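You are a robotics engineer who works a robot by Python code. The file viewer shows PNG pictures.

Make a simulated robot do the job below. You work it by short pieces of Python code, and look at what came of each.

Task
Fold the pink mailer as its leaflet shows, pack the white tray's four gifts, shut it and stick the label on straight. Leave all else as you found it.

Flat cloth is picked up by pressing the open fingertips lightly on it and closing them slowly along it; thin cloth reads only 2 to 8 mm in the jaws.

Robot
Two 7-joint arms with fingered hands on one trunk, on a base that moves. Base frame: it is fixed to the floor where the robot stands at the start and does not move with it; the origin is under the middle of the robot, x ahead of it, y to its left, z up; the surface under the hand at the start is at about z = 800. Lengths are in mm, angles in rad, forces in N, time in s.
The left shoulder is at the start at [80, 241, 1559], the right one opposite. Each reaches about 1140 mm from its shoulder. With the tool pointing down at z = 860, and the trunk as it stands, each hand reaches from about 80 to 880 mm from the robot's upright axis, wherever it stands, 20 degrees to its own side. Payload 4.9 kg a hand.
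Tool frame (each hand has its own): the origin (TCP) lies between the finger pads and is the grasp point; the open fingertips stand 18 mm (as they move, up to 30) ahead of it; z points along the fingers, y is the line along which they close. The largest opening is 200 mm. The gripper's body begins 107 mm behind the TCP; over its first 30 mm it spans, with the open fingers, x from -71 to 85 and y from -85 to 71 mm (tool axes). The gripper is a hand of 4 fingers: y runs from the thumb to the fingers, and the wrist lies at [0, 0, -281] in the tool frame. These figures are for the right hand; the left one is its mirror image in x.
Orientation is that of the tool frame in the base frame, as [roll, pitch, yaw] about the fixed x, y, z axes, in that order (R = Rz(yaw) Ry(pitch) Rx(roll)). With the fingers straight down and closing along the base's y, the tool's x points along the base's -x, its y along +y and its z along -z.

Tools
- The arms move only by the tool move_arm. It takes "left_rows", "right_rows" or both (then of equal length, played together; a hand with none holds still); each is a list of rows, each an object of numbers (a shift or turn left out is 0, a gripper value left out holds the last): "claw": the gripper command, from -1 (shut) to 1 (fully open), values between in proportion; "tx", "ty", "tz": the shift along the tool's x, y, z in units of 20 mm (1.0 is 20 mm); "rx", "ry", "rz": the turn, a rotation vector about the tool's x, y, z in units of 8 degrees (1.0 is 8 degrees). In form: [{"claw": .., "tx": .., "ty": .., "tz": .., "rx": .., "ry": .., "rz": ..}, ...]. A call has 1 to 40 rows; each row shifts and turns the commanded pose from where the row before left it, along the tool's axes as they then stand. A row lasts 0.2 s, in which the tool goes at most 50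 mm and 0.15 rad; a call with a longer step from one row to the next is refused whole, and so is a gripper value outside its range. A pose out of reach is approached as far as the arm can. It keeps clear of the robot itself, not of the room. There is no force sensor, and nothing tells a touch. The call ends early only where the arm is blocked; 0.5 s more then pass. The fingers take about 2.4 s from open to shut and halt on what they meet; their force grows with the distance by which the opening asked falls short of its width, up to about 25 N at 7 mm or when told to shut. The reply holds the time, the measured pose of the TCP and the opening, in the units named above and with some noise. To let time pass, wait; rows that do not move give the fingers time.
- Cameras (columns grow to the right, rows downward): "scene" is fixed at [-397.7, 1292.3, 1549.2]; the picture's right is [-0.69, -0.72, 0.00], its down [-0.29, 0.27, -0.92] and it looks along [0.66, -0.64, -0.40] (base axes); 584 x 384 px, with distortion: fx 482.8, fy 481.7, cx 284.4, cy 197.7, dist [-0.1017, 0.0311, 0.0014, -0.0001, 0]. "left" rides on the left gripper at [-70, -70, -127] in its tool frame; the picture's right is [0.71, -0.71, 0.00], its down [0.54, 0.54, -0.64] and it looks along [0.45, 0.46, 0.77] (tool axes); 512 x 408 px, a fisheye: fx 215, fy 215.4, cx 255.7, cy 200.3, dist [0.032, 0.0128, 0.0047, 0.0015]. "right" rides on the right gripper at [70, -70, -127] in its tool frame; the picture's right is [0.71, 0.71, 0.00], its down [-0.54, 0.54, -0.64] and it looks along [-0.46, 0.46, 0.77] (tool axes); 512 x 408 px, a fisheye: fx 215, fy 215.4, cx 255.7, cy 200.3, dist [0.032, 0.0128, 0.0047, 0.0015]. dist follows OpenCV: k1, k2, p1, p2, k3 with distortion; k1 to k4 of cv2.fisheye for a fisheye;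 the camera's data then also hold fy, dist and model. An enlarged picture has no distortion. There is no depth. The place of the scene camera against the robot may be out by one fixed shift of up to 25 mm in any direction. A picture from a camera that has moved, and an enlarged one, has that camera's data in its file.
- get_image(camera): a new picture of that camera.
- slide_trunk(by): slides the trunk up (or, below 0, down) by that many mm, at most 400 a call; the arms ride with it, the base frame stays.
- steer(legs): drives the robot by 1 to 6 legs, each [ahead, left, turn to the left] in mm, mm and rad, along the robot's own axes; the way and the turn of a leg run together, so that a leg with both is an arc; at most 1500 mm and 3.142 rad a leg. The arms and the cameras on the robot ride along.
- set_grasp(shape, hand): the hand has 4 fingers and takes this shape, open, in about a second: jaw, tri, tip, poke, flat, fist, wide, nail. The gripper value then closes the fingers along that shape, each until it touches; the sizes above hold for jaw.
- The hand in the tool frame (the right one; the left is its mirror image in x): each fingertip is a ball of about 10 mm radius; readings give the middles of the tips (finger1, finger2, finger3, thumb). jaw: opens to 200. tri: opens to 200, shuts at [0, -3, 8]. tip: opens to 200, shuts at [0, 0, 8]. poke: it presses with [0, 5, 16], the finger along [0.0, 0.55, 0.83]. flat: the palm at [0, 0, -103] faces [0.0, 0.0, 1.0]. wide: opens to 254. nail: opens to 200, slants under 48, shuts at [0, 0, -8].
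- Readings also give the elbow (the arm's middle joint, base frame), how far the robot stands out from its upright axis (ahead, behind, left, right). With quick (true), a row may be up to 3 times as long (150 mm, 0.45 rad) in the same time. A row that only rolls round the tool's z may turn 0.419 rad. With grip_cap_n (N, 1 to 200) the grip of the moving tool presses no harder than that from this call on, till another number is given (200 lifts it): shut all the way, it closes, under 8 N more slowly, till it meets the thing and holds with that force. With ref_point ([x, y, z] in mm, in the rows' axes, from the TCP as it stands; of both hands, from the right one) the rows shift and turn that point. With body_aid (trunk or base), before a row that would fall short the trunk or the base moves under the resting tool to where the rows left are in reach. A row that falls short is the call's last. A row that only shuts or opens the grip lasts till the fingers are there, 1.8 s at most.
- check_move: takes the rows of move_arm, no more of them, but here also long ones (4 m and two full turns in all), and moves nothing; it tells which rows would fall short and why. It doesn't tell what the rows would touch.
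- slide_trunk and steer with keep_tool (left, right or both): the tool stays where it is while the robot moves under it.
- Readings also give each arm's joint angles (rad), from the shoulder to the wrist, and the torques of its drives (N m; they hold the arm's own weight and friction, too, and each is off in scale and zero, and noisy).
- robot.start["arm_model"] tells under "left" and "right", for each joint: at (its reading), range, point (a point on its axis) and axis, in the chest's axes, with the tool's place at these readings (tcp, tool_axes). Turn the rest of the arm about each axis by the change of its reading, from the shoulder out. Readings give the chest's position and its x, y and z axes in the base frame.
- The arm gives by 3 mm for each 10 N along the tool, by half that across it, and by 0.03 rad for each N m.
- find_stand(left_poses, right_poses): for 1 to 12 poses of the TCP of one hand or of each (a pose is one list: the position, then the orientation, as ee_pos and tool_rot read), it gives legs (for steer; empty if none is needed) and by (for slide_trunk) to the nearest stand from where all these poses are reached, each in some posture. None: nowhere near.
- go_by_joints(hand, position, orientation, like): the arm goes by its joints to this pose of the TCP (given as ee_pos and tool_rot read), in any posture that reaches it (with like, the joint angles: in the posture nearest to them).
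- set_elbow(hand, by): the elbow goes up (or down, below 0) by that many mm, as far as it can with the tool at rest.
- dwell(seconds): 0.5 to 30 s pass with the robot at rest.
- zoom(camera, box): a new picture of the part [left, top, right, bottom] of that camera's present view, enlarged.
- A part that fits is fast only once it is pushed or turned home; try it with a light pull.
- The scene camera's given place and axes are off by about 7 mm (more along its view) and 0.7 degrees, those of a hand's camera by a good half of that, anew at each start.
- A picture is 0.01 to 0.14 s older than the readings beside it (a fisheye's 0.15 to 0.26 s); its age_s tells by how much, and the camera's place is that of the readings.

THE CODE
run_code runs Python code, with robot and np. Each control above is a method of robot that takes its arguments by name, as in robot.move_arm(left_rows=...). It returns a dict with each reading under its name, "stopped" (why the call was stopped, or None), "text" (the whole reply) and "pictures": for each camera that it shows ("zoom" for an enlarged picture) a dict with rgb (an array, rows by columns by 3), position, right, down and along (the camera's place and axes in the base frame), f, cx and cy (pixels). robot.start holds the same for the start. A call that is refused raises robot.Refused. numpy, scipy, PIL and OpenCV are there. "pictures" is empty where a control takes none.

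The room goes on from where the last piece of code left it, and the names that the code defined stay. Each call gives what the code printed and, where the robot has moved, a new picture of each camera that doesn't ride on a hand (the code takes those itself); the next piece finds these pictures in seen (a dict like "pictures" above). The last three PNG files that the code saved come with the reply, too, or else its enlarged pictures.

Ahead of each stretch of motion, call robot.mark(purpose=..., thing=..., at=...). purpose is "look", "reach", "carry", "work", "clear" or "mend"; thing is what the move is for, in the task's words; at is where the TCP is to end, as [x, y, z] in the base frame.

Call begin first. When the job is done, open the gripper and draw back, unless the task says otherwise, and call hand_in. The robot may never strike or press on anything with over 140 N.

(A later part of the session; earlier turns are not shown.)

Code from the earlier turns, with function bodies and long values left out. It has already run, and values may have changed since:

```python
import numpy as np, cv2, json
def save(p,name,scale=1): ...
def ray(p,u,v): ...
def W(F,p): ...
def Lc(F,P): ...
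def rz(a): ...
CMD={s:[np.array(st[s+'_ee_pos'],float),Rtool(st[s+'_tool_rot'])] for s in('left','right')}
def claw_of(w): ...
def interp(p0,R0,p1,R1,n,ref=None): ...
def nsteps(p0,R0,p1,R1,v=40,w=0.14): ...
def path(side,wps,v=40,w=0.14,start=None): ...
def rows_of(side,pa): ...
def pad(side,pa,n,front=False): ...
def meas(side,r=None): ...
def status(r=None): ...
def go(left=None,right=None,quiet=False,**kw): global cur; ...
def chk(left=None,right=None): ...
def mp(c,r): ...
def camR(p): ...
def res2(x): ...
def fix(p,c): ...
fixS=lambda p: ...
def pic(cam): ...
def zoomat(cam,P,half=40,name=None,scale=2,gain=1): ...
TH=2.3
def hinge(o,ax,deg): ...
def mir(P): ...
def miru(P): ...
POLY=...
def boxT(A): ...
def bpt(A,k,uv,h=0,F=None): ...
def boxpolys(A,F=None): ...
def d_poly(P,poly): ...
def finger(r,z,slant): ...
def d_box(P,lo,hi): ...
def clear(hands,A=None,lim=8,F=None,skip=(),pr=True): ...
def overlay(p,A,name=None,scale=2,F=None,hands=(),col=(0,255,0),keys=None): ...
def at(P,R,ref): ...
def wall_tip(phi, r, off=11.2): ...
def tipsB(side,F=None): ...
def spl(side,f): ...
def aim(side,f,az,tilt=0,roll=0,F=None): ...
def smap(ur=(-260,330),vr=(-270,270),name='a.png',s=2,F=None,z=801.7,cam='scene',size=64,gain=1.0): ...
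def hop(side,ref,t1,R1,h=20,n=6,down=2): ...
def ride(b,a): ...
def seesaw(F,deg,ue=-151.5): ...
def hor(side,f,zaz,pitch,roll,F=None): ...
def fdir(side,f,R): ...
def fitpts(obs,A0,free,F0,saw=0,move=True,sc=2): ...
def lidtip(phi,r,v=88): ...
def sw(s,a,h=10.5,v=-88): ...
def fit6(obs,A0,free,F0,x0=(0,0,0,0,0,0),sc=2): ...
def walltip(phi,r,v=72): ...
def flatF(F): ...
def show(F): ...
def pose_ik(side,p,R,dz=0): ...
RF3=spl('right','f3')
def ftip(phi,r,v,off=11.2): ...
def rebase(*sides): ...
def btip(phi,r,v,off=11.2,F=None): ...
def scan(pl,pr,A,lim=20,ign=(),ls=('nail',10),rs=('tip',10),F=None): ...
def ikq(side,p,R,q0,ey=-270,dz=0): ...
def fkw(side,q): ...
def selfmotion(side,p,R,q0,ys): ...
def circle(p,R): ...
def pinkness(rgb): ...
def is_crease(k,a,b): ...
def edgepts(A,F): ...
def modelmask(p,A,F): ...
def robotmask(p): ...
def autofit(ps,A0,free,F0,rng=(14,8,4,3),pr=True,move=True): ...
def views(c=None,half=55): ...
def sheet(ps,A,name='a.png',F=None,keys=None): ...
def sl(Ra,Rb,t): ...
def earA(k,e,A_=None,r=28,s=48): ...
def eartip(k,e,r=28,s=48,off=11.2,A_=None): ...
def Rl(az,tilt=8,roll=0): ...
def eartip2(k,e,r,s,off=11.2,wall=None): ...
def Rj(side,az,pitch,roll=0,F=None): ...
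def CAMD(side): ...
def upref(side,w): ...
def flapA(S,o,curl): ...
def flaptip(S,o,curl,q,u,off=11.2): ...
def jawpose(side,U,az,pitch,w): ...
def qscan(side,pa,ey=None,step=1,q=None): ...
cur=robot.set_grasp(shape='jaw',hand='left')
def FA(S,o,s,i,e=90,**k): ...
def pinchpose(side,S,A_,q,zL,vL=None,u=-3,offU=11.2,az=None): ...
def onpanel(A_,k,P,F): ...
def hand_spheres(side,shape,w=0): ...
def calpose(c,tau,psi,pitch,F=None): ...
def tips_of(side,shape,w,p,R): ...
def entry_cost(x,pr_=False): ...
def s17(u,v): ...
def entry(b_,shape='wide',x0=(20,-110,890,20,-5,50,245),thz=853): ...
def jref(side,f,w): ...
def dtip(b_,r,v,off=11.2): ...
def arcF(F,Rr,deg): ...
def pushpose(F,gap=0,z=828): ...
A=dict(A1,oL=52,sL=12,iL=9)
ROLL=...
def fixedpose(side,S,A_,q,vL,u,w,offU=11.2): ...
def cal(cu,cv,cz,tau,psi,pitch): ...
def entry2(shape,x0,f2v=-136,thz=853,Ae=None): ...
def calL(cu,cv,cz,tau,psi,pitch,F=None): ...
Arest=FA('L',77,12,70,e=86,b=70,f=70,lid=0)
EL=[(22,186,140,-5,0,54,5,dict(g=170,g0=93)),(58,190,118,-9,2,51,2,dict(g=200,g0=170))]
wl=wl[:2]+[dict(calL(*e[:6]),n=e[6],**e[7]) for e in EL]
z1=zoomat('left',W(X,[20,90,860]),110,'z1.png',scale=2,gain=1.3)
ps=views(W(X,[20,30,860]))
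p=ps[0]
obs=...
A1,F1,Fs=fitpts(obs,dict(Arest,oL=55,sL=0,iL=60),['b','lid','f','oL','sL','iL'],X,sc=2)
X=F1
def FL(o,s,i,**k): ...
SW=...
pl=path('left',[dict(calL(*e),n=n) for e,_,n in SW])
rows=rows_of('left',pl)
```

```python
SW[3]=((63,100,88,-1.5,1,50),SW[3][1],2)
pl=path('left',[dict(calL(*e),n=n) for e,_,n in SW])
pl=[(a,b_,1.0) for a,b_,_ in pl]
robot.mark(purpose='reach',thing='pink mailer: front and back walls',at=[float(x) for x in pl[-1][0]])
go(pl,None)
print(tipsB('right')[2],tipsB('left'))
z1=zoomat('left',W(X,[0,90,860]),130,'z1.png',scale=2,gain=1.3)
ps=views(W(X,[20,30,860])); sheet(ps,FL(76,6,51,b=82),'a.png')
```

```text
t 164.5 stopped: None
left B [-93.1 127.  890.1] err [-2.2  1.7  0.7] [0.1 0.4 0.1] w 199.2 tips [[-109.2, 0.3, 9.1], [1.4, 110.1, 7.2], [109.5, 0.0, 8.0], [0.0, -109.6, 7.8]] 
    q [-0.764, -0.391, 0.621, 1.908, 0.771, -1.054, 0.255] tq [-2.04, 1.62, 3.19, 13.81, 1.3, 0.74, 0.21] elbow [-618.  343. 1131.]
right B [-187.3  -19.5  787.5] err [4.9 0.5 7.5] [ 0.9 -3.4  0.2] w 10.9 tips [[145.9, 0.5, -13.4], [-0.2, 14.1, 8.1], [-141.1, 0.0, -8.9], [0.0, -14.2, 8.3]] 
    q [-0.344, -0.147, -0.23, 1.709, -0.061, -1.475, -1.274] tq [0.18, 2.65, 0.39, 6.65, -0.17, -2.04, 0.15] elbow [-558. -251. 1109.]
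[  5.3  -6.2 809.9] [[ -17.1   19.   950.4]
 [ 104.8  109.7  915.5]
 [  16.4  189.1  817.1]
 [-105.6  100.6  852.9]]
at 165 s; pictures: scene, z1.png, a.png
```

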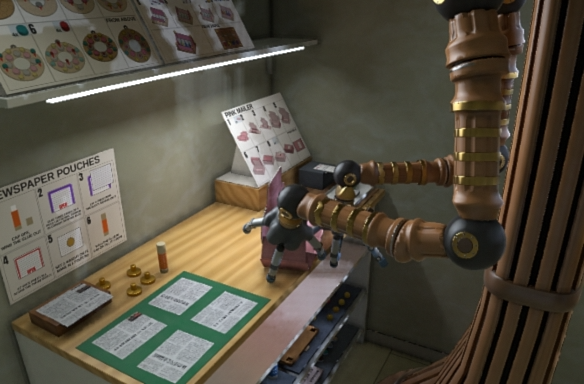

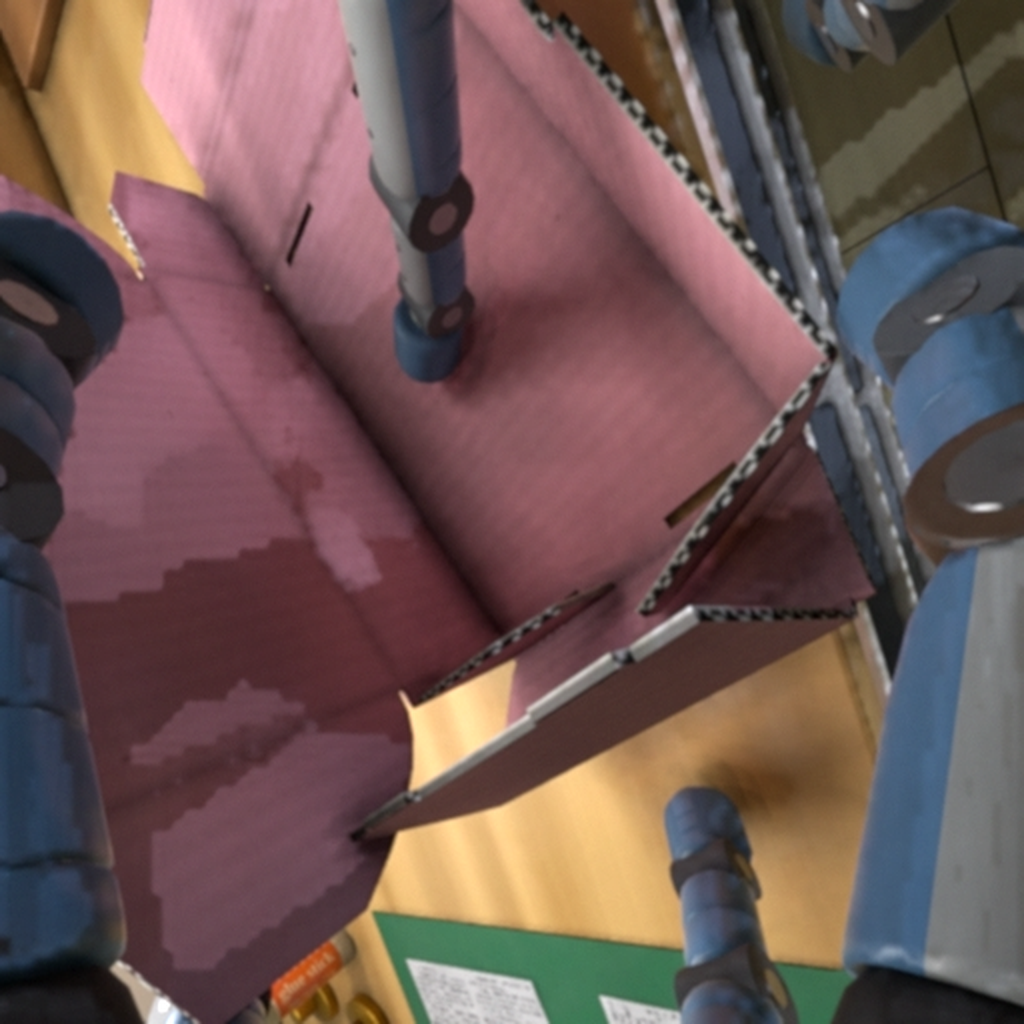

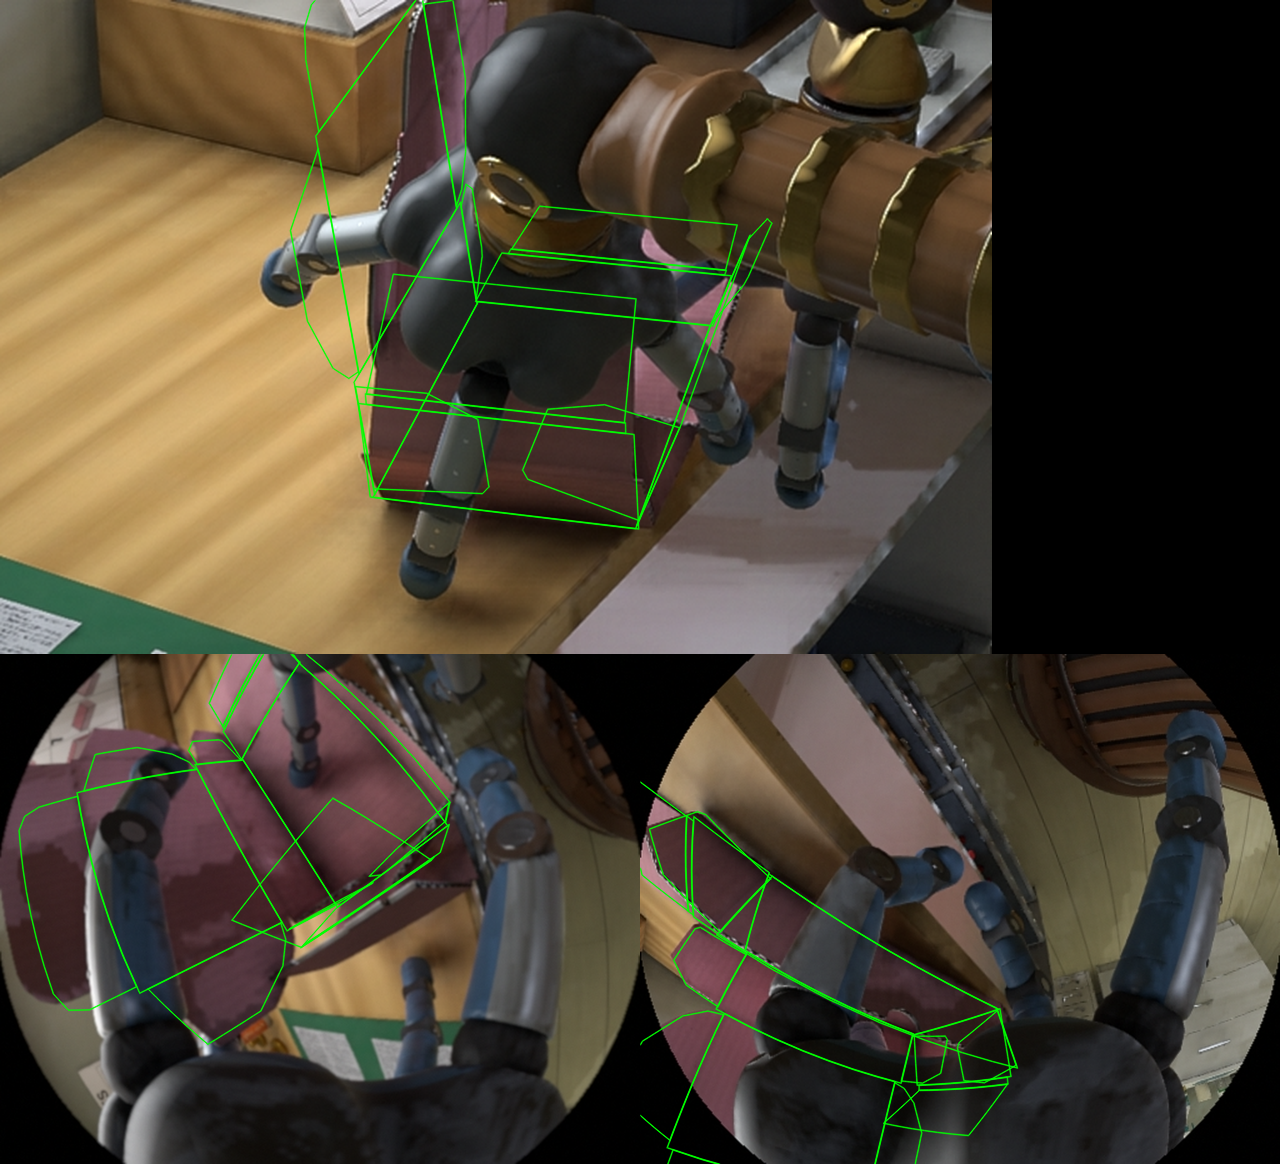

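```python
obs=[(z1,(353,836),'iL',(60.5,239.3,0)),(z1,(697,610),'iL',(-60.5,239.3,0)),(z1,(872,597),'oL',(-68,172,0)),(z1,(300,234),'base',(35,-102)),(z1,(700,494),'base',(-35,102)),(z1,(831,352),'f',(-129.5,106,0)),(z1,(412,706),'b',(129.7,106,0)),(z1,(143,280),'b',(129.7,-106,0)),(z1,(367,912),'dL',(186,151,0)),(z1,(645,611),'eFL',(-111,167.5,0)),(z1,(576,594),'eBL',(111,167.5,0)),(z1,(403,690),'lid',(130.5,98,0)),
(ps[0],s17(500,5),'dR',(233,-151,0)),(ps[0],s17(400,137),'lid',(255,97.5,0)),(ps[0],s17(695,432),'f',(-129.5,106,0))]
A1,F1,Fs=fitpts(obs,FL(55,6,51,b=85,lid=8),['b','lid','f','oL','iL','dL','eFL','eBL'],X,sc=2); show(F1)
overlay(z1,A1,'z3.png',F=F1)
print(Lc(F1,bpt(A1,'iL',(60.5,239.3),0,F1)).round(),onpanel(A1,'dL',bpt(A1,'iL',(60.5,239.3),0,F1),F1).round(1))
clear([('left','jaw',200,*meas('left'))],A1,lim=12,F=F1)
```

```text
shift [-2.2 -0.9  1.9] saw 0.0 {'b': 92.5, 'lid': 0.4, 'f': 68.3, 'oL': 50.1, 'iL': 53.7, 'dL': -1.9, 'eFL': 71.4, 'eBL': 88.8} res [1.3 1.1 1.5 2.2 0.9 0.7 2.6 3.8 0.3 0.7 4.3 1.  1.6 4.6 4.4]
box at B [-61.9  22.    0. ] turn 18.3
[ 60. 132. 912.] [177.9 132.1   2. ]
[(-7.3, 'l:f2.prox', 'dL'), (-0.6, 'l:th.dist', 'f'), (0.0, 'l:th.dist', 'eFL'), (7.3, 'l:f3.tip', 'table')]
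at 165 s; pictures: z3.png
```

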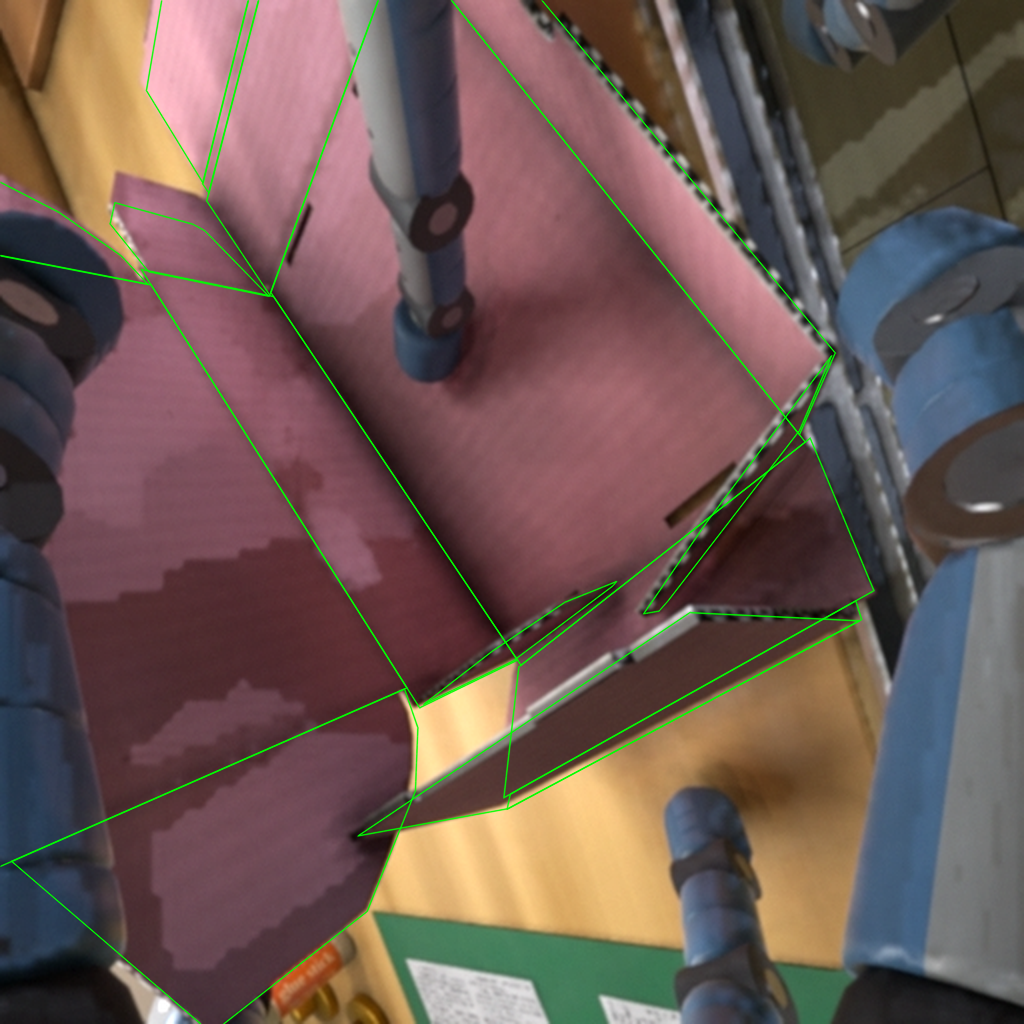

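```python
X=F1; A.update(oL=52,sL=6,iL=51,eFL=76,eBL=80,dL=0,eFR=-8,eBR=-8); rebase('left')
Ah=dict(A,b=88,f=84,lid=1)
dL_=calL(21,103,84,17,2,50); t=tips_of('left','jaw',200,dL_['p'],dL_['R']); print(t['th'],t['f2'],Lc(X,CMD['left'][0]),Lc(X,dL_['p']))
clear([('left','jaw',200,dL_['p'],dL_['R'])],Ah,lim=10)
plH=path('left',[dict(dL_,n=3)])
pc,Rc_=CMD['right']
Ry=aim('right','f3',-50,6,0); Rm1=aim('right','f3',-8,0,0)
wr=[dict(p=at(W(X,[0,-14,850]),Rc_,RF3),n=2),dict(p=at(W(X,[-22,-60,905]),Rm1,RF3),R=Rm1,ref=RF3,n=3),dict(p=W(X,[-105,-175,935]),R=Ry,n=6)]
prA=path('right',wr)
for i,a in enumerate(prA):
    c=[x for x in clear([('left','jaw',200,dL_['p'],dL_['R']),('right','tip',10,a[0],a[1])],Ah,lim=18,pr=False) if not x[1].startswith('l:')]
    if c: print(i,c[:4])
print('open',[x for x in clear([('right','jaw',200,*prA[-1][:2]),('left','jaw',200,dL_['p'],dL_['R'])],Ah,lim=25,pr=False) if not x[1].startswith('l:')])
E=[(-25,-222,135,0,12,66,200,4),(16,-195,122,0,-4,52,200,4),(17,-110,90,1,-6,51,200,3),(15,-110,87,9,-6,51,200,1),(14,-110,84,16,-6,51,200,1)]
prB=path('right',[dict(cal(*e[:6]),n=e[7]) for e in E],start=prA[-1][:2])
for i,a in enumerate(prB):
    t=tips_of('right','jaw',200,a[0],a[1]); c=[x for x in clear([('right','jaw',200,a[0],a[1]),('left','jaw',200,dL_['p'],dL_['R'])],Ah,lim=12,pr=False) if not x[1].startswith('l:')]
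    print(i,t['th'].round(),t['f2'].round(),c[:4])
for e in [(6,-110,76,14,-6,51,170),(-1,-110,68,11.5,-6,50,140),(-1,-110,68,11.5,-6,50,132)]:
    d=cal(*e[:6]); t=tips_of('right','jaw',e[6],d['p'],d['R']); print(e,t['th'].round(),t['f2'].round(),t['f3'].round(),clear([('right','jaw',e[6],d['p'],d['R'])],dict(Ah,b=92,f=88,lid=2),lim=8,pr=False)[:5])
allr=prA+prB; rows=rows_of('right',allr); print(len(rows),max(np.linalg.norm([r['tx'],r['ty'],r['tz']])*20 for r in rows),max(np.linalg.norm([r['rx'],r['ry'],r['rz']])*8 for r in rows))
chk(None,allr)
```

```text
[-84.1  99.3 851.3] [126.1 106.7 915.7] [  3.45840182 109.50299198 890.1       ] [ 19.02987002 108.07663688 889.36057555]
[(-5.2, 'l:f2.prox', 'dL'), (-0.1, 'l:th.dist', 'f'), (0.1, 'l:th.dist', 'eFL'), (6.4, 'l:f3.tip', 'table'), (8.7, 'l:th.prox', 'iL')]
0 [(11.7, 'r:f3.tip', 'base'), (12.1, 'r:f3.prox', 'f'), (14.0, 'r:f3.tip', 'table')]
open []
0 [-178. -246.  927.] [   7. -126.  930.] []
1 [-164. -246.  929.] [  34. -150.  933.] []
2 [-149. -246.  931.] [  59. -174.  934.] []
3 [-133. -245.  934.] [  83. -199.  934.] []
4 [-124. -231.  930.] [  94. -200.  932.] []
5 [-114. -216.  927.] [ 105. -201.  929.] []
6 [-104. -202.  924.] [ 116. -202.  926.] []
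7 [ -94. -187.  922.] [ 126. -203.  922.] []
8 [ -93. -158.  910.] [ 126. -176.  912.] []
9 [ -93. -128.  899.] [ 126. -149.  902.] []
10 [-92. -98. 888.] [ 126. -122.  891.] [(8.5, 'r:f3.tip', 'iR'), (10.8, 'r:f3.tip', 'table'), (28.6, 'f1.tip', 'f1.tip')]
11 [-93. -99. 869.] [ 123. -121.  904.] [(4.9, 'r:f2.prox', 'dR'), (6.3, 'r:f3.tip', 'iR'), (8.6, 'r:f3.tip', 'table'), (9.7, 'r:th.tip', 'f')]
12 [-91. -99. 853.] [ 119. -121.  914.] [(-1.2, 'r:f2.prox', 'dR'), (5.2, 'r:f3.tip', 'iR'), (7.2, 'r:th.dist', 'f'), (7.3, 'r:th.dist', 'eFR')]
(6, -110, 76, 14, -6, 51, 170) [ -86. -100.  852.] [  98. -120.  898.] [  13. -185.  818.] [(4.4, 'r:f2.prox', 'dR'), (5.7, 'r:f3.tip', 'iR'), (6.2, 'r:th.tip', 'f'), (6.3, 'r:th.dist', 'eFR'), (7.0, 'r:f3.tip', 'sR')]
(-1, -110, 68, 11.5, -6, 50, 140) [ -79. -102.  852.] [  77. -118.  883.] [   3. -172.  817.] [(-3.5, 'r:f2.mid', 'dR'), (-0.5, 'r:th.tip', 'f'), (-0.0, 'r:th.dist', 'eFR'), (5.3, 'r:f3.tip', 'oR'), (5.3, 'r:f3.tip', 'sR')]
(-1, -110, 68, 11.5, -6, 50, 132) [ -75. -102.  852.] [  73. -118.  883.] [   3. -169.  820.] [(-6.9, 'r:f2.mid', 'dR'), (-4.4, 'r:th.tip', 'f'), (-3.9, 'r:th.dist', 'eFR'), (7.8, 'r:f3.tip', 'oR')]
24 30.26170659642565 8.297271906680882
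every row is in reach
right fingertips at the last pose, as now bent (base frame): [[520.0, 357.0, 988.0], [606.0, 290.0, 887.0], [670.0, 189.0, 811.0], [581.0, 277.0, 879.0]]
at 165 s; pictures: scene
```

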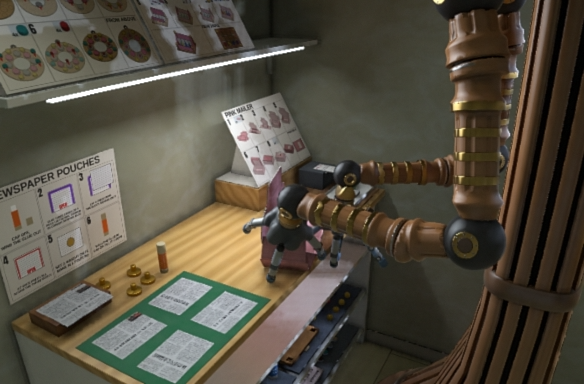

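```python
prA2=pad('right',prA,len(prA)+3,front=True)
robot.mark(purpose='reach',thing='pink mailer: front and back walls, right end',at=[float(x) for x in prB[7][0]])
go(plH,prA2,quiet=True)
if not cur['stopped']:
    cur=robot.set_grasp(shape='jaw',hand='right')
    go(None,prB[:8])
print(tipsB('right'),tipsB('left'))
z1=zoomat('left',W(X,[0,90,860]),130,'z1.png',scale=2,gain=1.3)
z2=zoomat('right',W(X,[0,-80,860]),125,'z2.png',scale=2,gain=1.2)
ps=views(W(X,[20,0,860])); sheet(ps,Ah,'a.png')
```

```text
t 173.5 stopped: None
left B [-75.5 130.4 889.2] err [ 2.3 -0.1 -0.2] [-0.1 -0.4 -0.2] w 200.1 tips [[-109.2, 0.3, 9.1], [0.7, 110.1, 8.0], [109.5, 0.0, 8.0], [0.0, -109.6, 7.8]] 
    q [-0.754, -0.368, 0.628, 1.888, 0.761, -1.038, 0.255] tq [-1.02, 0.44, 4.11, 13.28, 0.92, 0.89, 0.43] elbow [-611.  334. 1127.]
right B [  17.9 -162.2  926.5] err [ 2.   0.7 -1.3] [ 0.  -0.   0.3] w 198.9 tips [[110.6, 0.3, 8.4], [0.2, 110.3, 8.1], [-108.8, 0.1, 7.6], [0.2, -109.3, 8.3]] 
    q [0.41, 0.344, -0.391, 1.351, 0.787, -1.82, -0.168] tq [0.5, 22.98, 3.33, 14.82, 0.46, -0.49, 0.25] elbow [-355. -312. 1152.]
[[  24.  -107.9  988. ]
 [ 128.2 -201.9  920.3]
 [  12.7 -280.8  853.5]
 [ -90.9 -187.6  920. ]] [[  5.5  17.4 950. ]
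 [128.3 106.1 915.8]
 [ 41.5 186.4 815.9]
 [-81.4  98.8 850.8]]
at 174 s; pictures: scene, z1.png, z2.png, a.png
```

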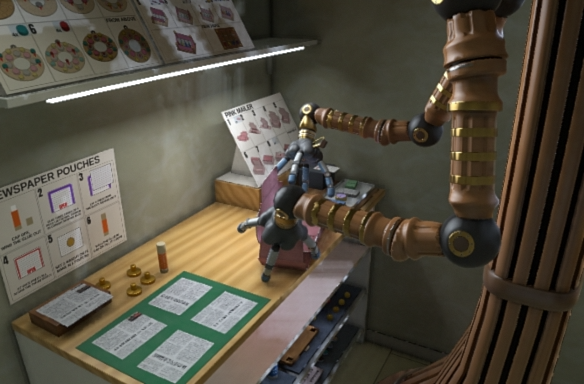

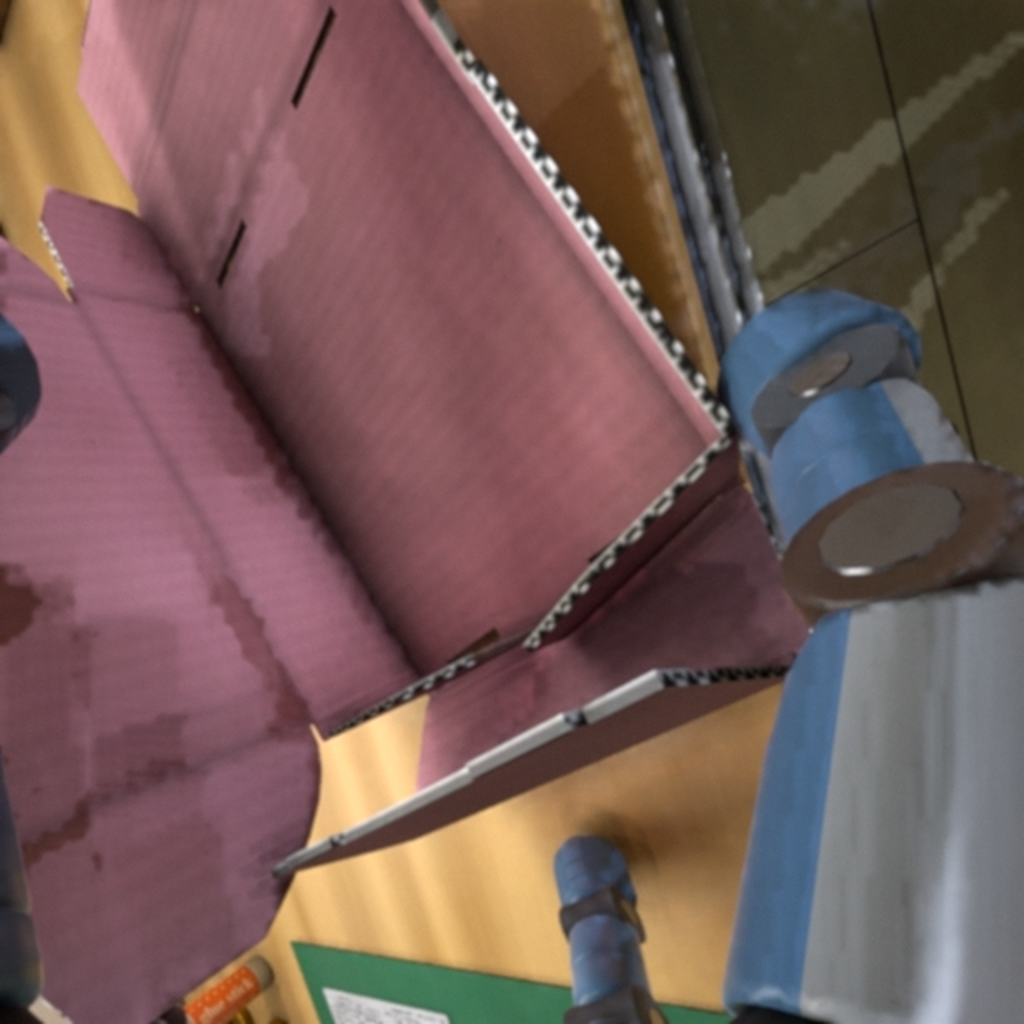

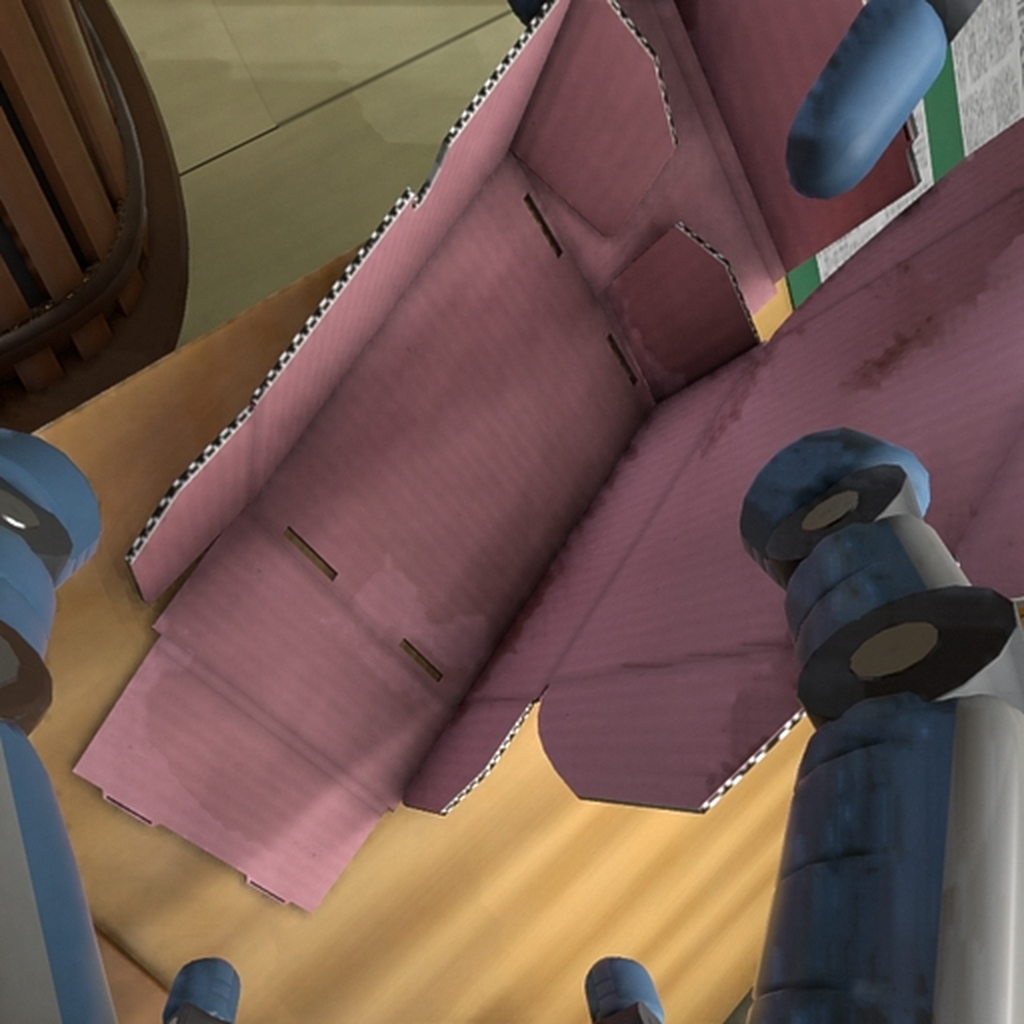

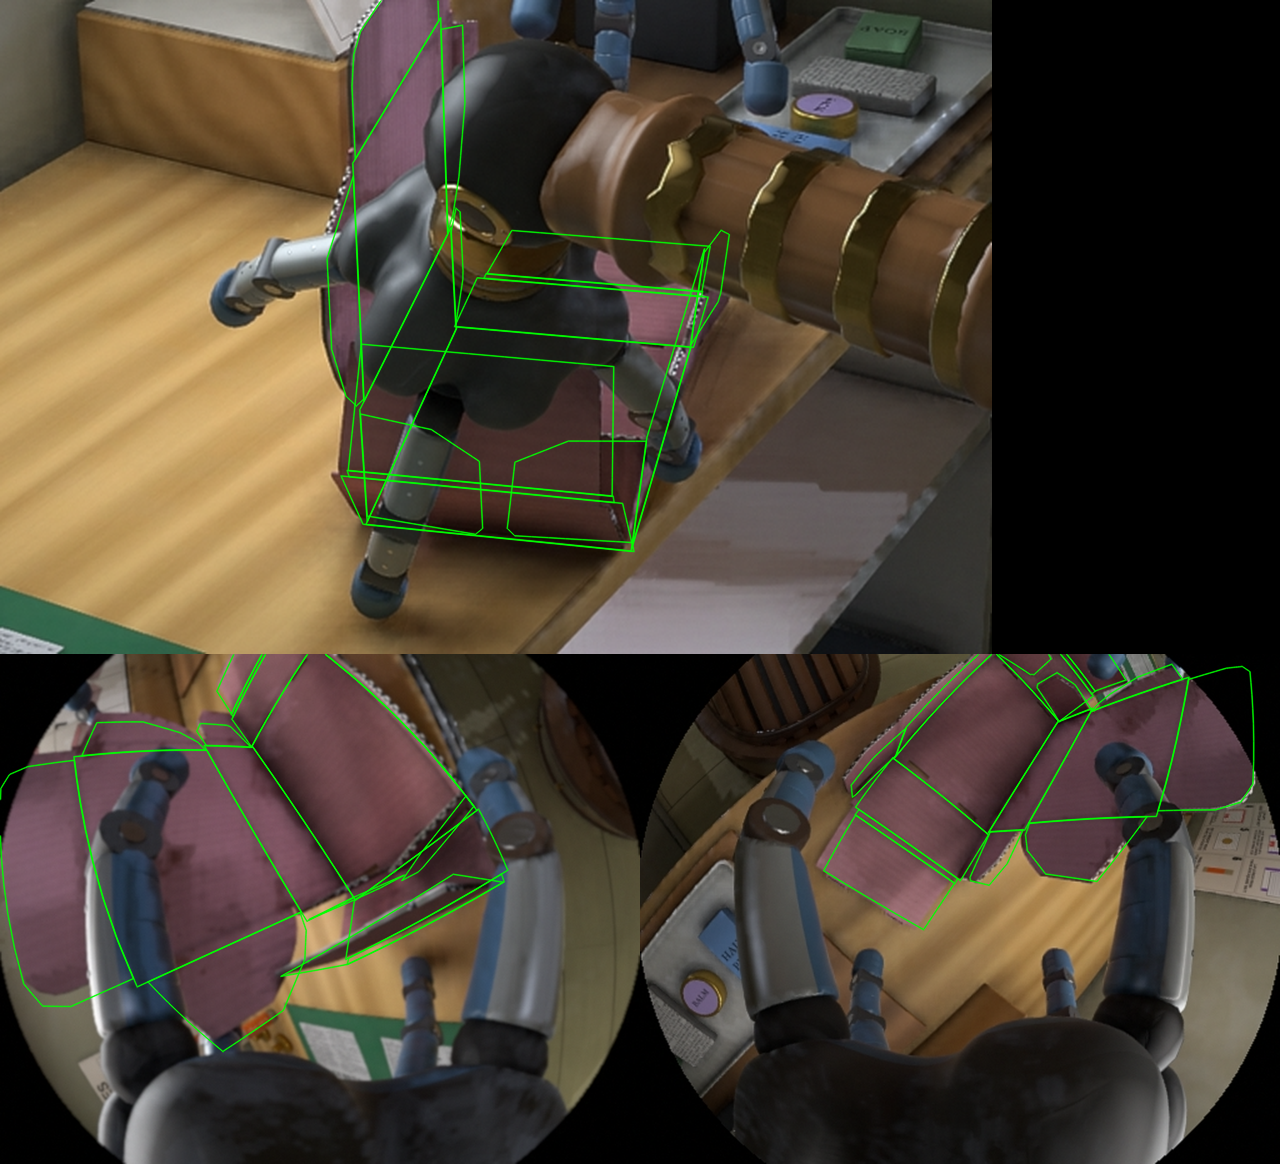

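```python
import inspect
import dis, types
ps=views()
print(type(ps), list(ps.keys()) if isinstance(ps,dict) else len(ps))
status()
```

```text
<class 'list'> 3
t 173.5 stopped: None
left B [-75.5 130.4 889.2] err [ 2.3 -0.1 -0.2] [-0.1 -0.4 -0.2] w 200.1 tips [[-109.2, 0.3, 9.1], [0.7, 110.1, 8.0], [109.5, 0.0, 8.0], [0.0, -109.6, 7.8]] 
    q [-0.754, -0.368, 0.628, 1.888, 0.761, -1.038, 0.255] tq [-1.02, 0.44, 4.11, 13.28, 0.92, 0.89, 0.43] elbow [-611.  334. 1127.]
right B [  17.9 -162.2  926.5] err [ 2.   0.7 -1.3] [ 0.  -0.   0.3] w 198.9 tips [[110.6, 0.3, 8.4], [0.2, 110.3, 8.1], [-108.8, 0.1, 7.6], [0.2, -109.3, 8.3]] 
    q [0.41, 0.344, -0.391, 1.351, 0.787, -1.82, -0.168] tq [0.5, 22.98, 3.33, 14.82, 0.46, -0.49, 0.25] elbow [-355. -312. 1152.]
at 174 s; pictures: 494_zoom.png
```

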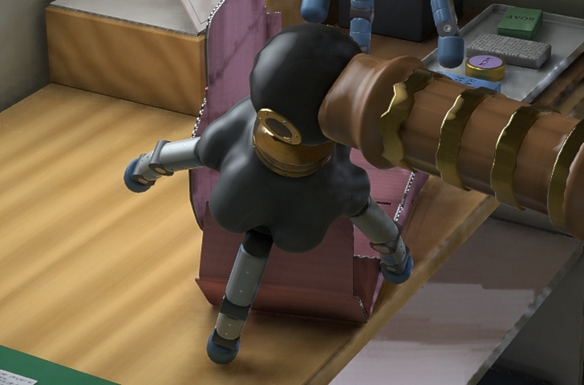

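```python
A['f']=86;A['b']=86
sheet(ps,A,'a.png',F=X)
save(pic('right')['rgb'],'r.png') if False else None
```

```text
at 174 s; pictures: a.png
```

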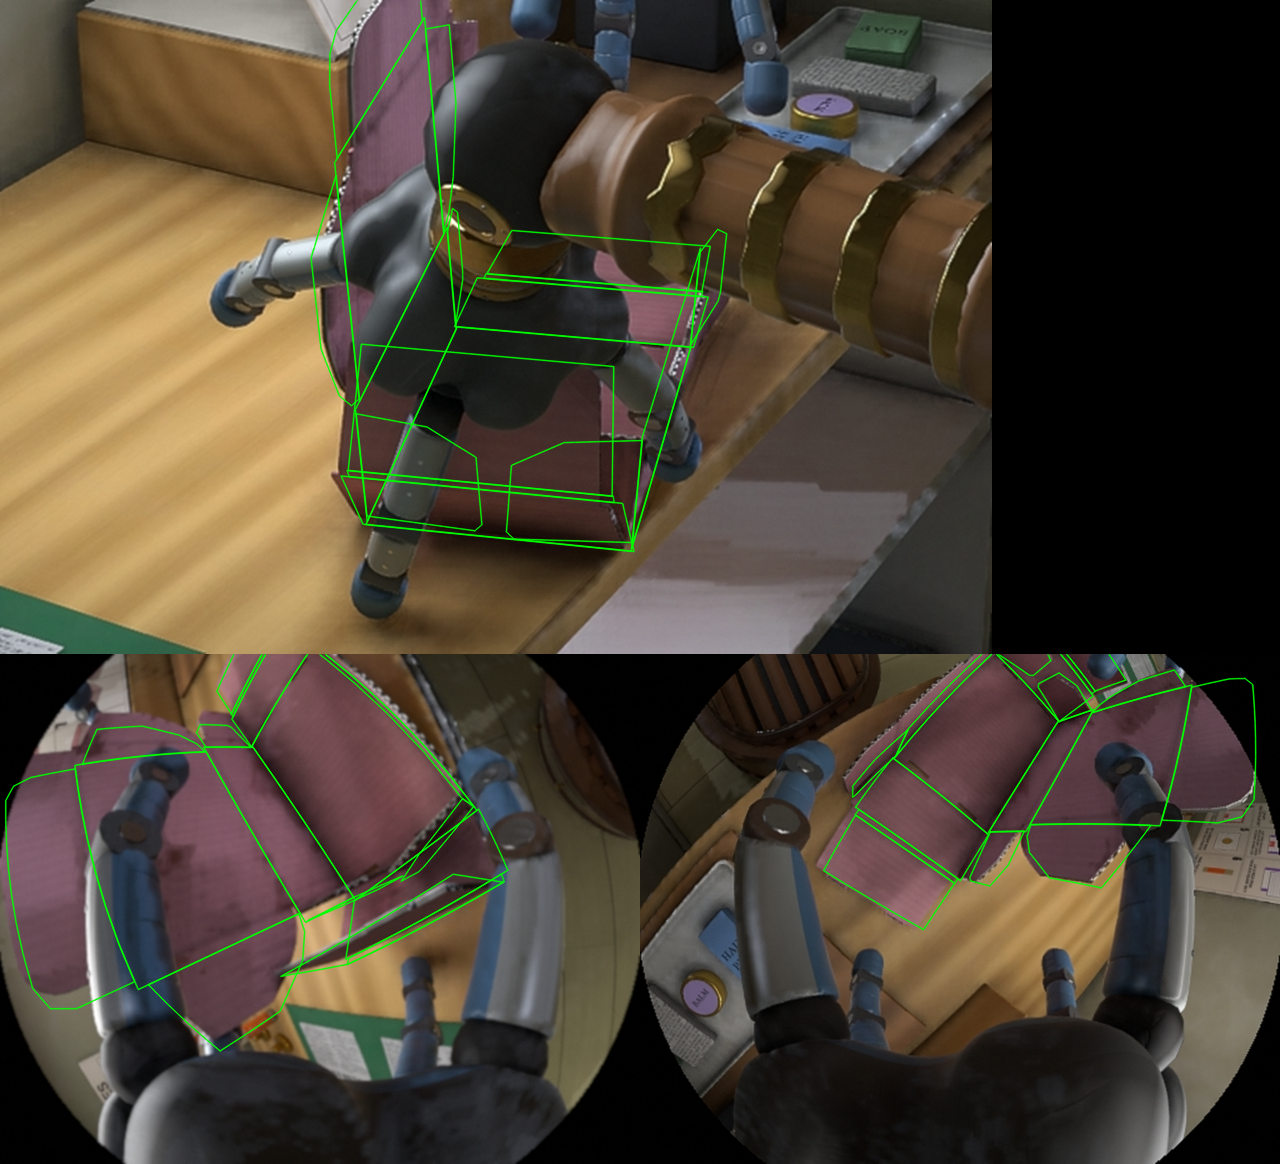

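```python
for n in ['obs','OBS','o1','ob']:
    if n in globals():
        o=globals()[n]
        try:
            for x in o[:3]: print(n,[ (type(y).__name__ if isinstance(y,dict) else y) for y in x])
        except Exception as e: print(n,e)
print(z2.keys(), z2['rgb'].shape)
print(boxT(A).keys())
```

```text
obs ['dict', (353, 836), 'iL', (60.5, 239.3, 0)]
obs ['dict', (697, 610), 'iL', (-60.5, 239.3, 0)]
obs ['dict', (872, 597), 'oL', (-68, 172, 0)]
ob ['dict', (410, 609), 'base', (35, 102)]
ob ['dict', (586, 640), 'base', (-35, 102)]
ob ['dict', (720, 398), 'base', (-35, -102)]
dict_keys(['position', 'right', 'down', 'along', 'f', 'cx', 'cy', 'age_s', 'rgb']) (512, 512, 3)
dict_keys(['base', 'f', 'b', 'lid', 't', 'eFL', 'eBL', 'dL', 'oL', 'sL', 'iL', 'eFR', 'eBR', 'dR', 'oR', 'sR', 'iR'])
at 174 s; pictures: none, as the robot has not moved
```

```python
obs=[(z2,(311,553),'base',(-35,-102)),(z2,(421,660),'base',(35,-102)),(z2,(543,225),'base',(-35,102)),(z2,(622,359),'base',(35,102)),
(z2,(74,770),'iR',(-60.5,-239.3)),(z2,(309,912),'iR',(60.5,-239.3)),(z2,(703,812),'dR',(233,-151)),(z2,(580,799),'dR',(186,-151)),(z2,(127,562),'eFR',(-111,-167.5)),(z2,(444,814),'eBR',(111,-167.5))]
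A1,F1,_=fitpts(obs,A,['f','b','lid','dR','eFR','eBR','oR'],X)
show(F1)
print(ROLL if 'ROLL' in globals() else None)
overlay(z2,A1,'a.png',F=F1)
```

```text
shift [ 0.1 -1.9 -2. ] saw 0.0 {'f': 75.3, 'b': 89.8, 'lid': 0.3, 'dR': -7.3, 'eFR': -4.9, 'eBR': -5.1, 'oR': -1.0} res [0.3 0.2 0.3 0.2 0.2 0.6 0.  0.1 0.1 0.2]
box at B [-61.8  20.    0. ] turn 16.3
[(52, 12, 9, 56, 20, None, None, 26, 80, 4), (65, 12, 9, 56, 11.2, None, None, 30, 90, 2), (78, 12, 9, 56, 11.2, None, None, 34, 96, 1), (87, 15, 11, 57, 11.2, None, None, 38, 100, 1), (91, 22, 18, 57, 11.2, 55, 135, 0, 0, 1), (91, 28, 24, 55, 11.2, 52, 127, 0, 0, 1), (90, 34, 30, 52, 11.2, 48, 123, 0, 0, 1)]
at 174 s; pictures: a.png
```

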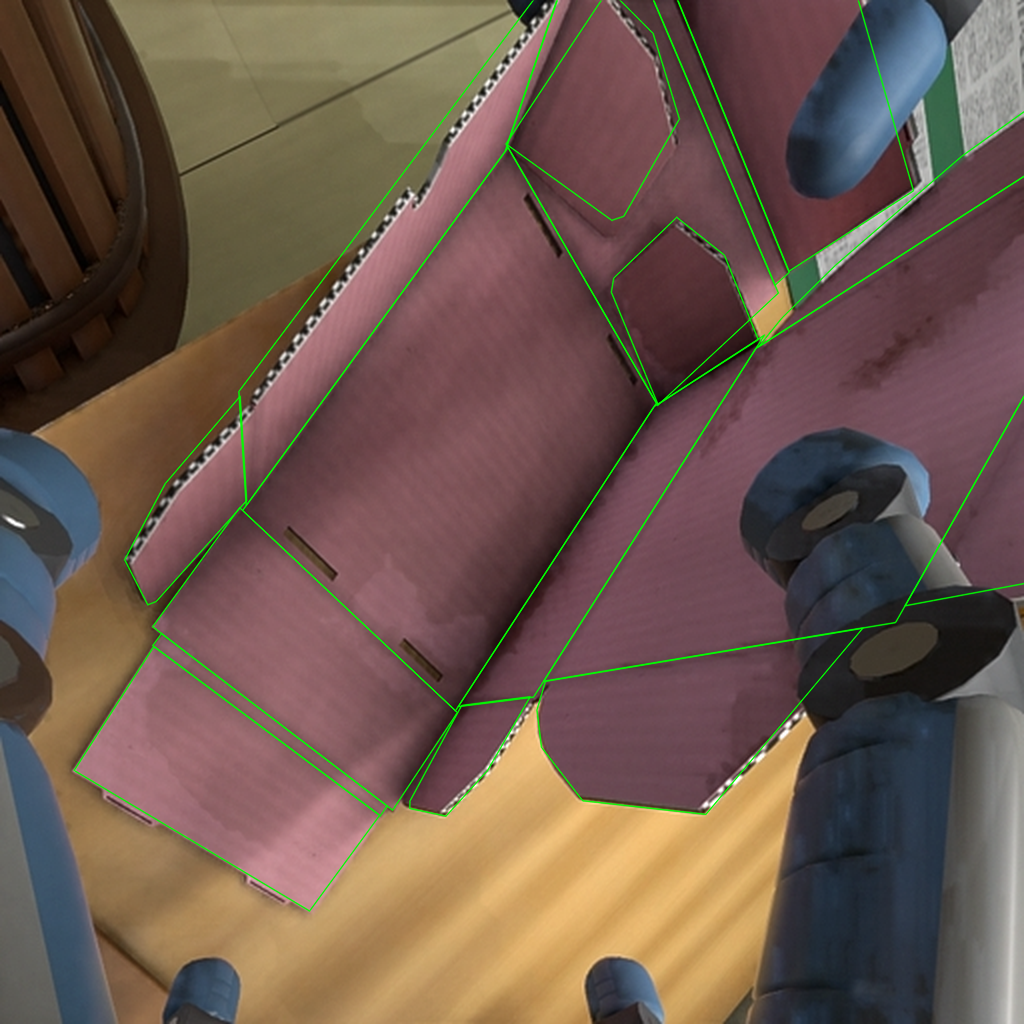

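```python
X=F1; A=A1
# front wall top edge points
from scipy.optimize import least_squares, minimize_scalar
def edgefit(p,pts,k,uvfun,key,A_,sc=2,F=None):
    for (u,v) in pts:
        d=ray(p,(u+.5)/sc-.5,(v+.5)/sc-.5)
        def f(x):
            P=bpt(dict(A_,**{key:x[0]}),k,uvfun(x[1]),TH/2,F); return np.cross(d,P-p['position'])
        s=least_squares(f,[A_.get(key,0),0]); print((u,v),s.x.round(1),np.linalg.norm(s.fun).round(2))
edgefit(z2,[(330,295),(260,395),(500,65),(408,192)],'f',lambda t:(-129.5,t),'f',A)
print(tipsB('left',X)); print(tipsB('right',X))
z1=zoomat('left',W(X,[0,110,850]),110,'b.png')
```

```text
(330, 295) [ 78.3 -59.9] 0.0
(260, 395) [  79.3 -102.2] 0.0
(500, 65) [77.9 47.7] 0.0
(408, 192) [ 78.5 -12.6] 0.0
[[  5.3  19.5 950. ]
 [125.  112.4 915.8]
 [ 35.5 189.6 815.9]
 [-84.3  97.9 850.8]]
[[  28.2 -105.1  988. ]
 [ 135.6 -195.5  920.3]
 [  22.8 -278.3  853.5]
 [ -83.9 -188.7  920. ]]
at 174 s; pictures: b.png
```

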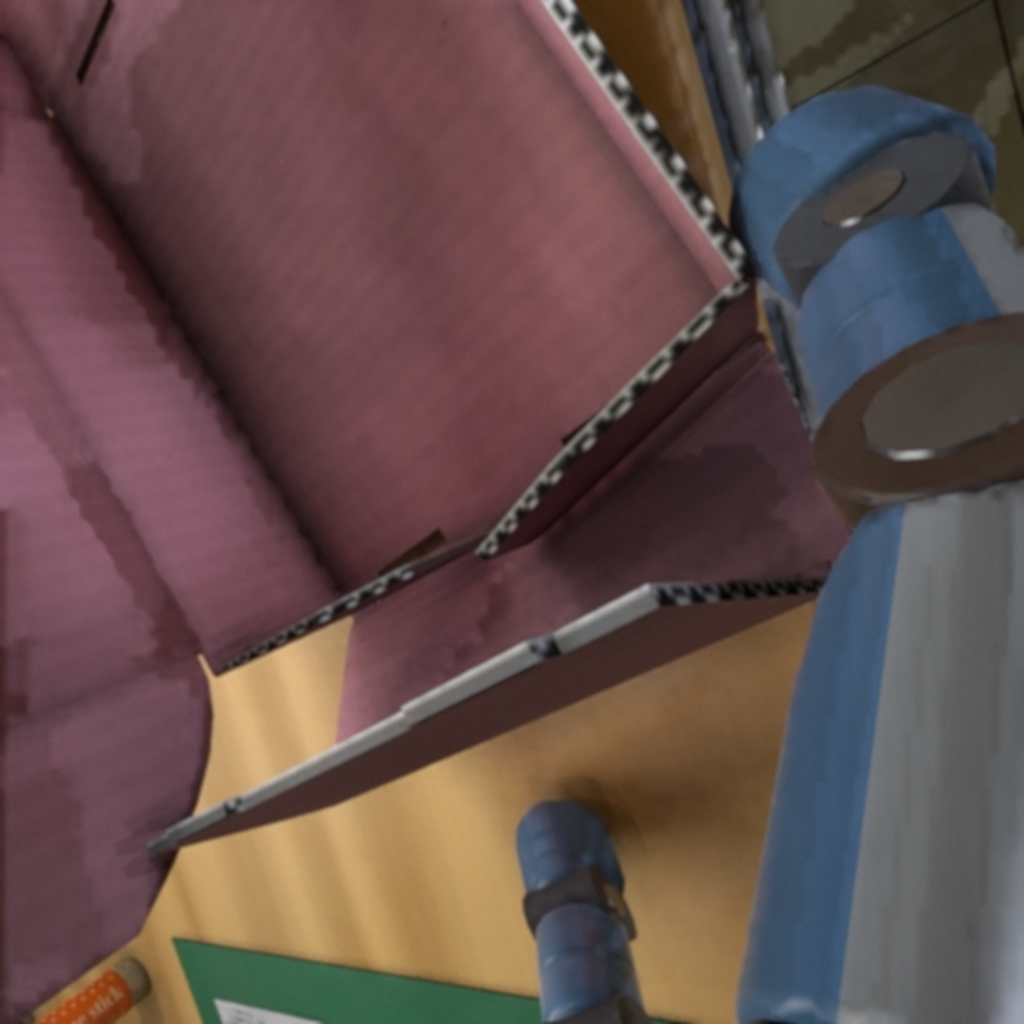

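```python
A.update(f=78.5,b=89,eFR=-8,eBR=-6,dR=-7,oR=0,dL=0)
print(POLY if 'POLY' in globals() else '')
Lnow=('left','jaw',200,*meas('left'))
for args,w in [((17,-110,90,1,-6,51),200),((15,-110,87,9,-6,51),200),((14,-110,84,16,-6,51),200),((6,-110,76,14,-6,51),170),((-1,-110,68,11.5,-6,50),138),((-1,-107,63,11.5,-7.5,50),138)]:
    d=cal(*args); print(args,w,tips_of('right','jaw',w,d['p'],d['R']))
    o=clear([Lnow,('right','jaw',w,d['p'],d['R'])],A,lim=10,pr=False); print('   ',[x for x in o if not x[1].startswith('l:')])
```

```text
{'base': [(-66.5, -108.7), (-66.5, 108.7), (66.5, 108.7), (66.5, -108.7)], 'f': [(-66.5, -106), (-66.5, 106), (-129.5, 106), (-129.5, -106)], 'b': [(66.5, -106), (66.5, 106), (129.7, 106), (129.7, -106)], 'eBL': [(69.5, 105.5), (69.5, 163.5), (73.5, 167.5), (111, 167.5), (124.5, 143), (127, 105.5)], 'eBR': [(69.5, -105.5), (69.5, -163.5), (73.5, -167.5), (111, -167.5), (124.5, -143), (127, -105.5)], 'eFL': [(-69.5, 105.5), (-69.5, 163.5), (-73.5, 167.5), (-111, 167.5), (-124.5, 143), (-127, 105.5)], 'eFR': [(-69.5, -105.5), (-69.5, -163.5), (-73.5, -167.5), (-111, -167.5), (-124.5, -143), (-127, -105.5)], 'lid': [(129.7, -97.5), (129.7, 97.5), (257.7, 97.5), (257.7, -97.5)], 'dL': [(131, 97.5), (135, 112), (150, 130), (186, 151), (233, 151), (251, 97.5)], 'dR': [(131, -97.5), (135, -112), (150, -130), (186, -151), (233, -151), (251, -97.5)], 't': [(257.7, -92.5), (257.7, 92.5), (295, 92.5), (309, 86.5), (315, 72), (315, -72), (309, -86.5), (295, -92.5)], 'oL': [(-68, 108.7), (68, 108.7), (68, 172), (-68, 172)], 'sL': [(-64, 172), (64, 172), (64, 178.3), (-64, 178.3)], 'iL': [(-63.5, 178.3), (63.5, 178.3), (60.5, 239.3), (-60.5, 239.3)], 'oR': [(-68, -108.7), (68, -108.7), (68, -172), (-68, -172)], 'sR': [(-64, -172), (64, -172), (64, -178.3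), (-64, -178.3)], 'iR': [(-63.5, -178.3), (63.5, -178.3), (60.5, -239.3), (-60.5, -239.3)]}
(17, -110, 90, 1, -6, 51) 200 {'f1': array([ 24.7, -24.9, 958.7]), 'f2': array([ 126.4, -121.5,  891.4]), 'f3': array([   9.3, -195.1,  820.3]), 'th': array([-92.4, -98.5, 887.6])}
    [(8.5, 'r:f3.tip', 'iR'), (9.4, 'r:f2.prox', 'dR'), (29.3, 'f1.tip', 'f1.tip')]
(15, -110, 87, 9, -6, 51) 200 {'f1': array([ 13.2, -23.9, 954.9]), 'f2': array([ 123.1, -121.4,  903.7]), 'f3': array([  16.8, -196.1,  818.1]), 'th': array([-93.1, -98.6, 869.3])}
    [(2.7, 'r:f2.prox', 'dR'), (4.5, 'r:th.tip', 'f'), (6.3, 'r:f3.tip', 'iR'), (7.4, 'r:th.tip', 'eFR'), (8.6, 'r:f3.tip', 'table'), (24.4, 'f1.tip', 'f1.tip')]
(14, -110, 84, 16, -6, 51) 200 {'f1': array([  4., -23., 950.]), 'f2': array([ 119.2, -121.1,  913.8]), 'f3': array([  24., -197.,  817.]), 'th': array([-91.2, -98.9, 853.2])}
    [(-2.0, 'r:f2.prox', 'dR'), (1.2, 'r:th.dist', 'f'), (1.6, 'r:th.dist', 'eFR'), (5.2, 'r:f3.tip', 'iR'), (7.5, 'r:f3.tip', 'table'), (22.5, 'f1.tip', 'f1.tip')]
(6, -110, 76, 14, -6, 51) 170 {'f1': array([ -0.7, -35.1, 933.5]), 'f2': array([  97.7, -119.6,  898.5]), 'f3': array([  12.7, -184.9,  817.5]), 'th': array([ -85.7, -100.4,  852.5])}
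    [(-4.7, 'r:f2.mid', 'dR'), (-3.5, 'r:th.dist', 'eFR'), (-3.5, 'r:th.dist', 'f'), (5.7, 'r:f3.tip', 'iR'), (7.0, 'r:f3.tip', 'sR'), (8.0, 'r:f3.tip', 'table')]
(-1, -110, 68, 11.5, -6, 50) 138 {'f1': array([ -4.7, -48.8, 917.3]), 'f2': array([  76. , -118.1,  883.3]), 'f3': array([   2.7, -171.2,  817.7]), 'th': array([ -78. , -101.9,  851.7])}
    [(-11.6, 'r:f2.mid', 'dR'), (-10.7, 'r:th.dist', 'eFR'), (-10.2, 'r:th.dist', 'f'), (5.9, 'r:f3.tip', 'oR'), (6.0, 'r:f3.tip', 'sR'), (7.3, 'r:f3.tip', 'iR'), (8.2, 'r:f3.tip', 'table')]
(-1, -107, 63, 11.5, -7.5, 50) 138 {'f1': array([ -3.1, -45.7, 912.3]), 'f2': array([  75.8, -117.1,  878.3]), 'f3': array([   1.1, -168.3,  812.7]), 'th': array([-77.8, -96.9, 846.7])}
    [(-11.5, 'r:f2.dist', 'dR'), (-9.6, 'r:th.dist', 'eFR'), (-9.5, 'r:th.dist', 'f'), (0.9, 'r:f3.tip', 'oR'), (1.5, 'r:f3.tip', 'sR'), (3.2, 'r:f3.tip', 'table'), (4.5, 'r:f3.tip', 'iR'), (8.1, 'r:f2.tip', 'eBR'), (8.8, 'r:f2.tip', 'b')]
at 174 s; pictures: none, as the robot has not moved
```

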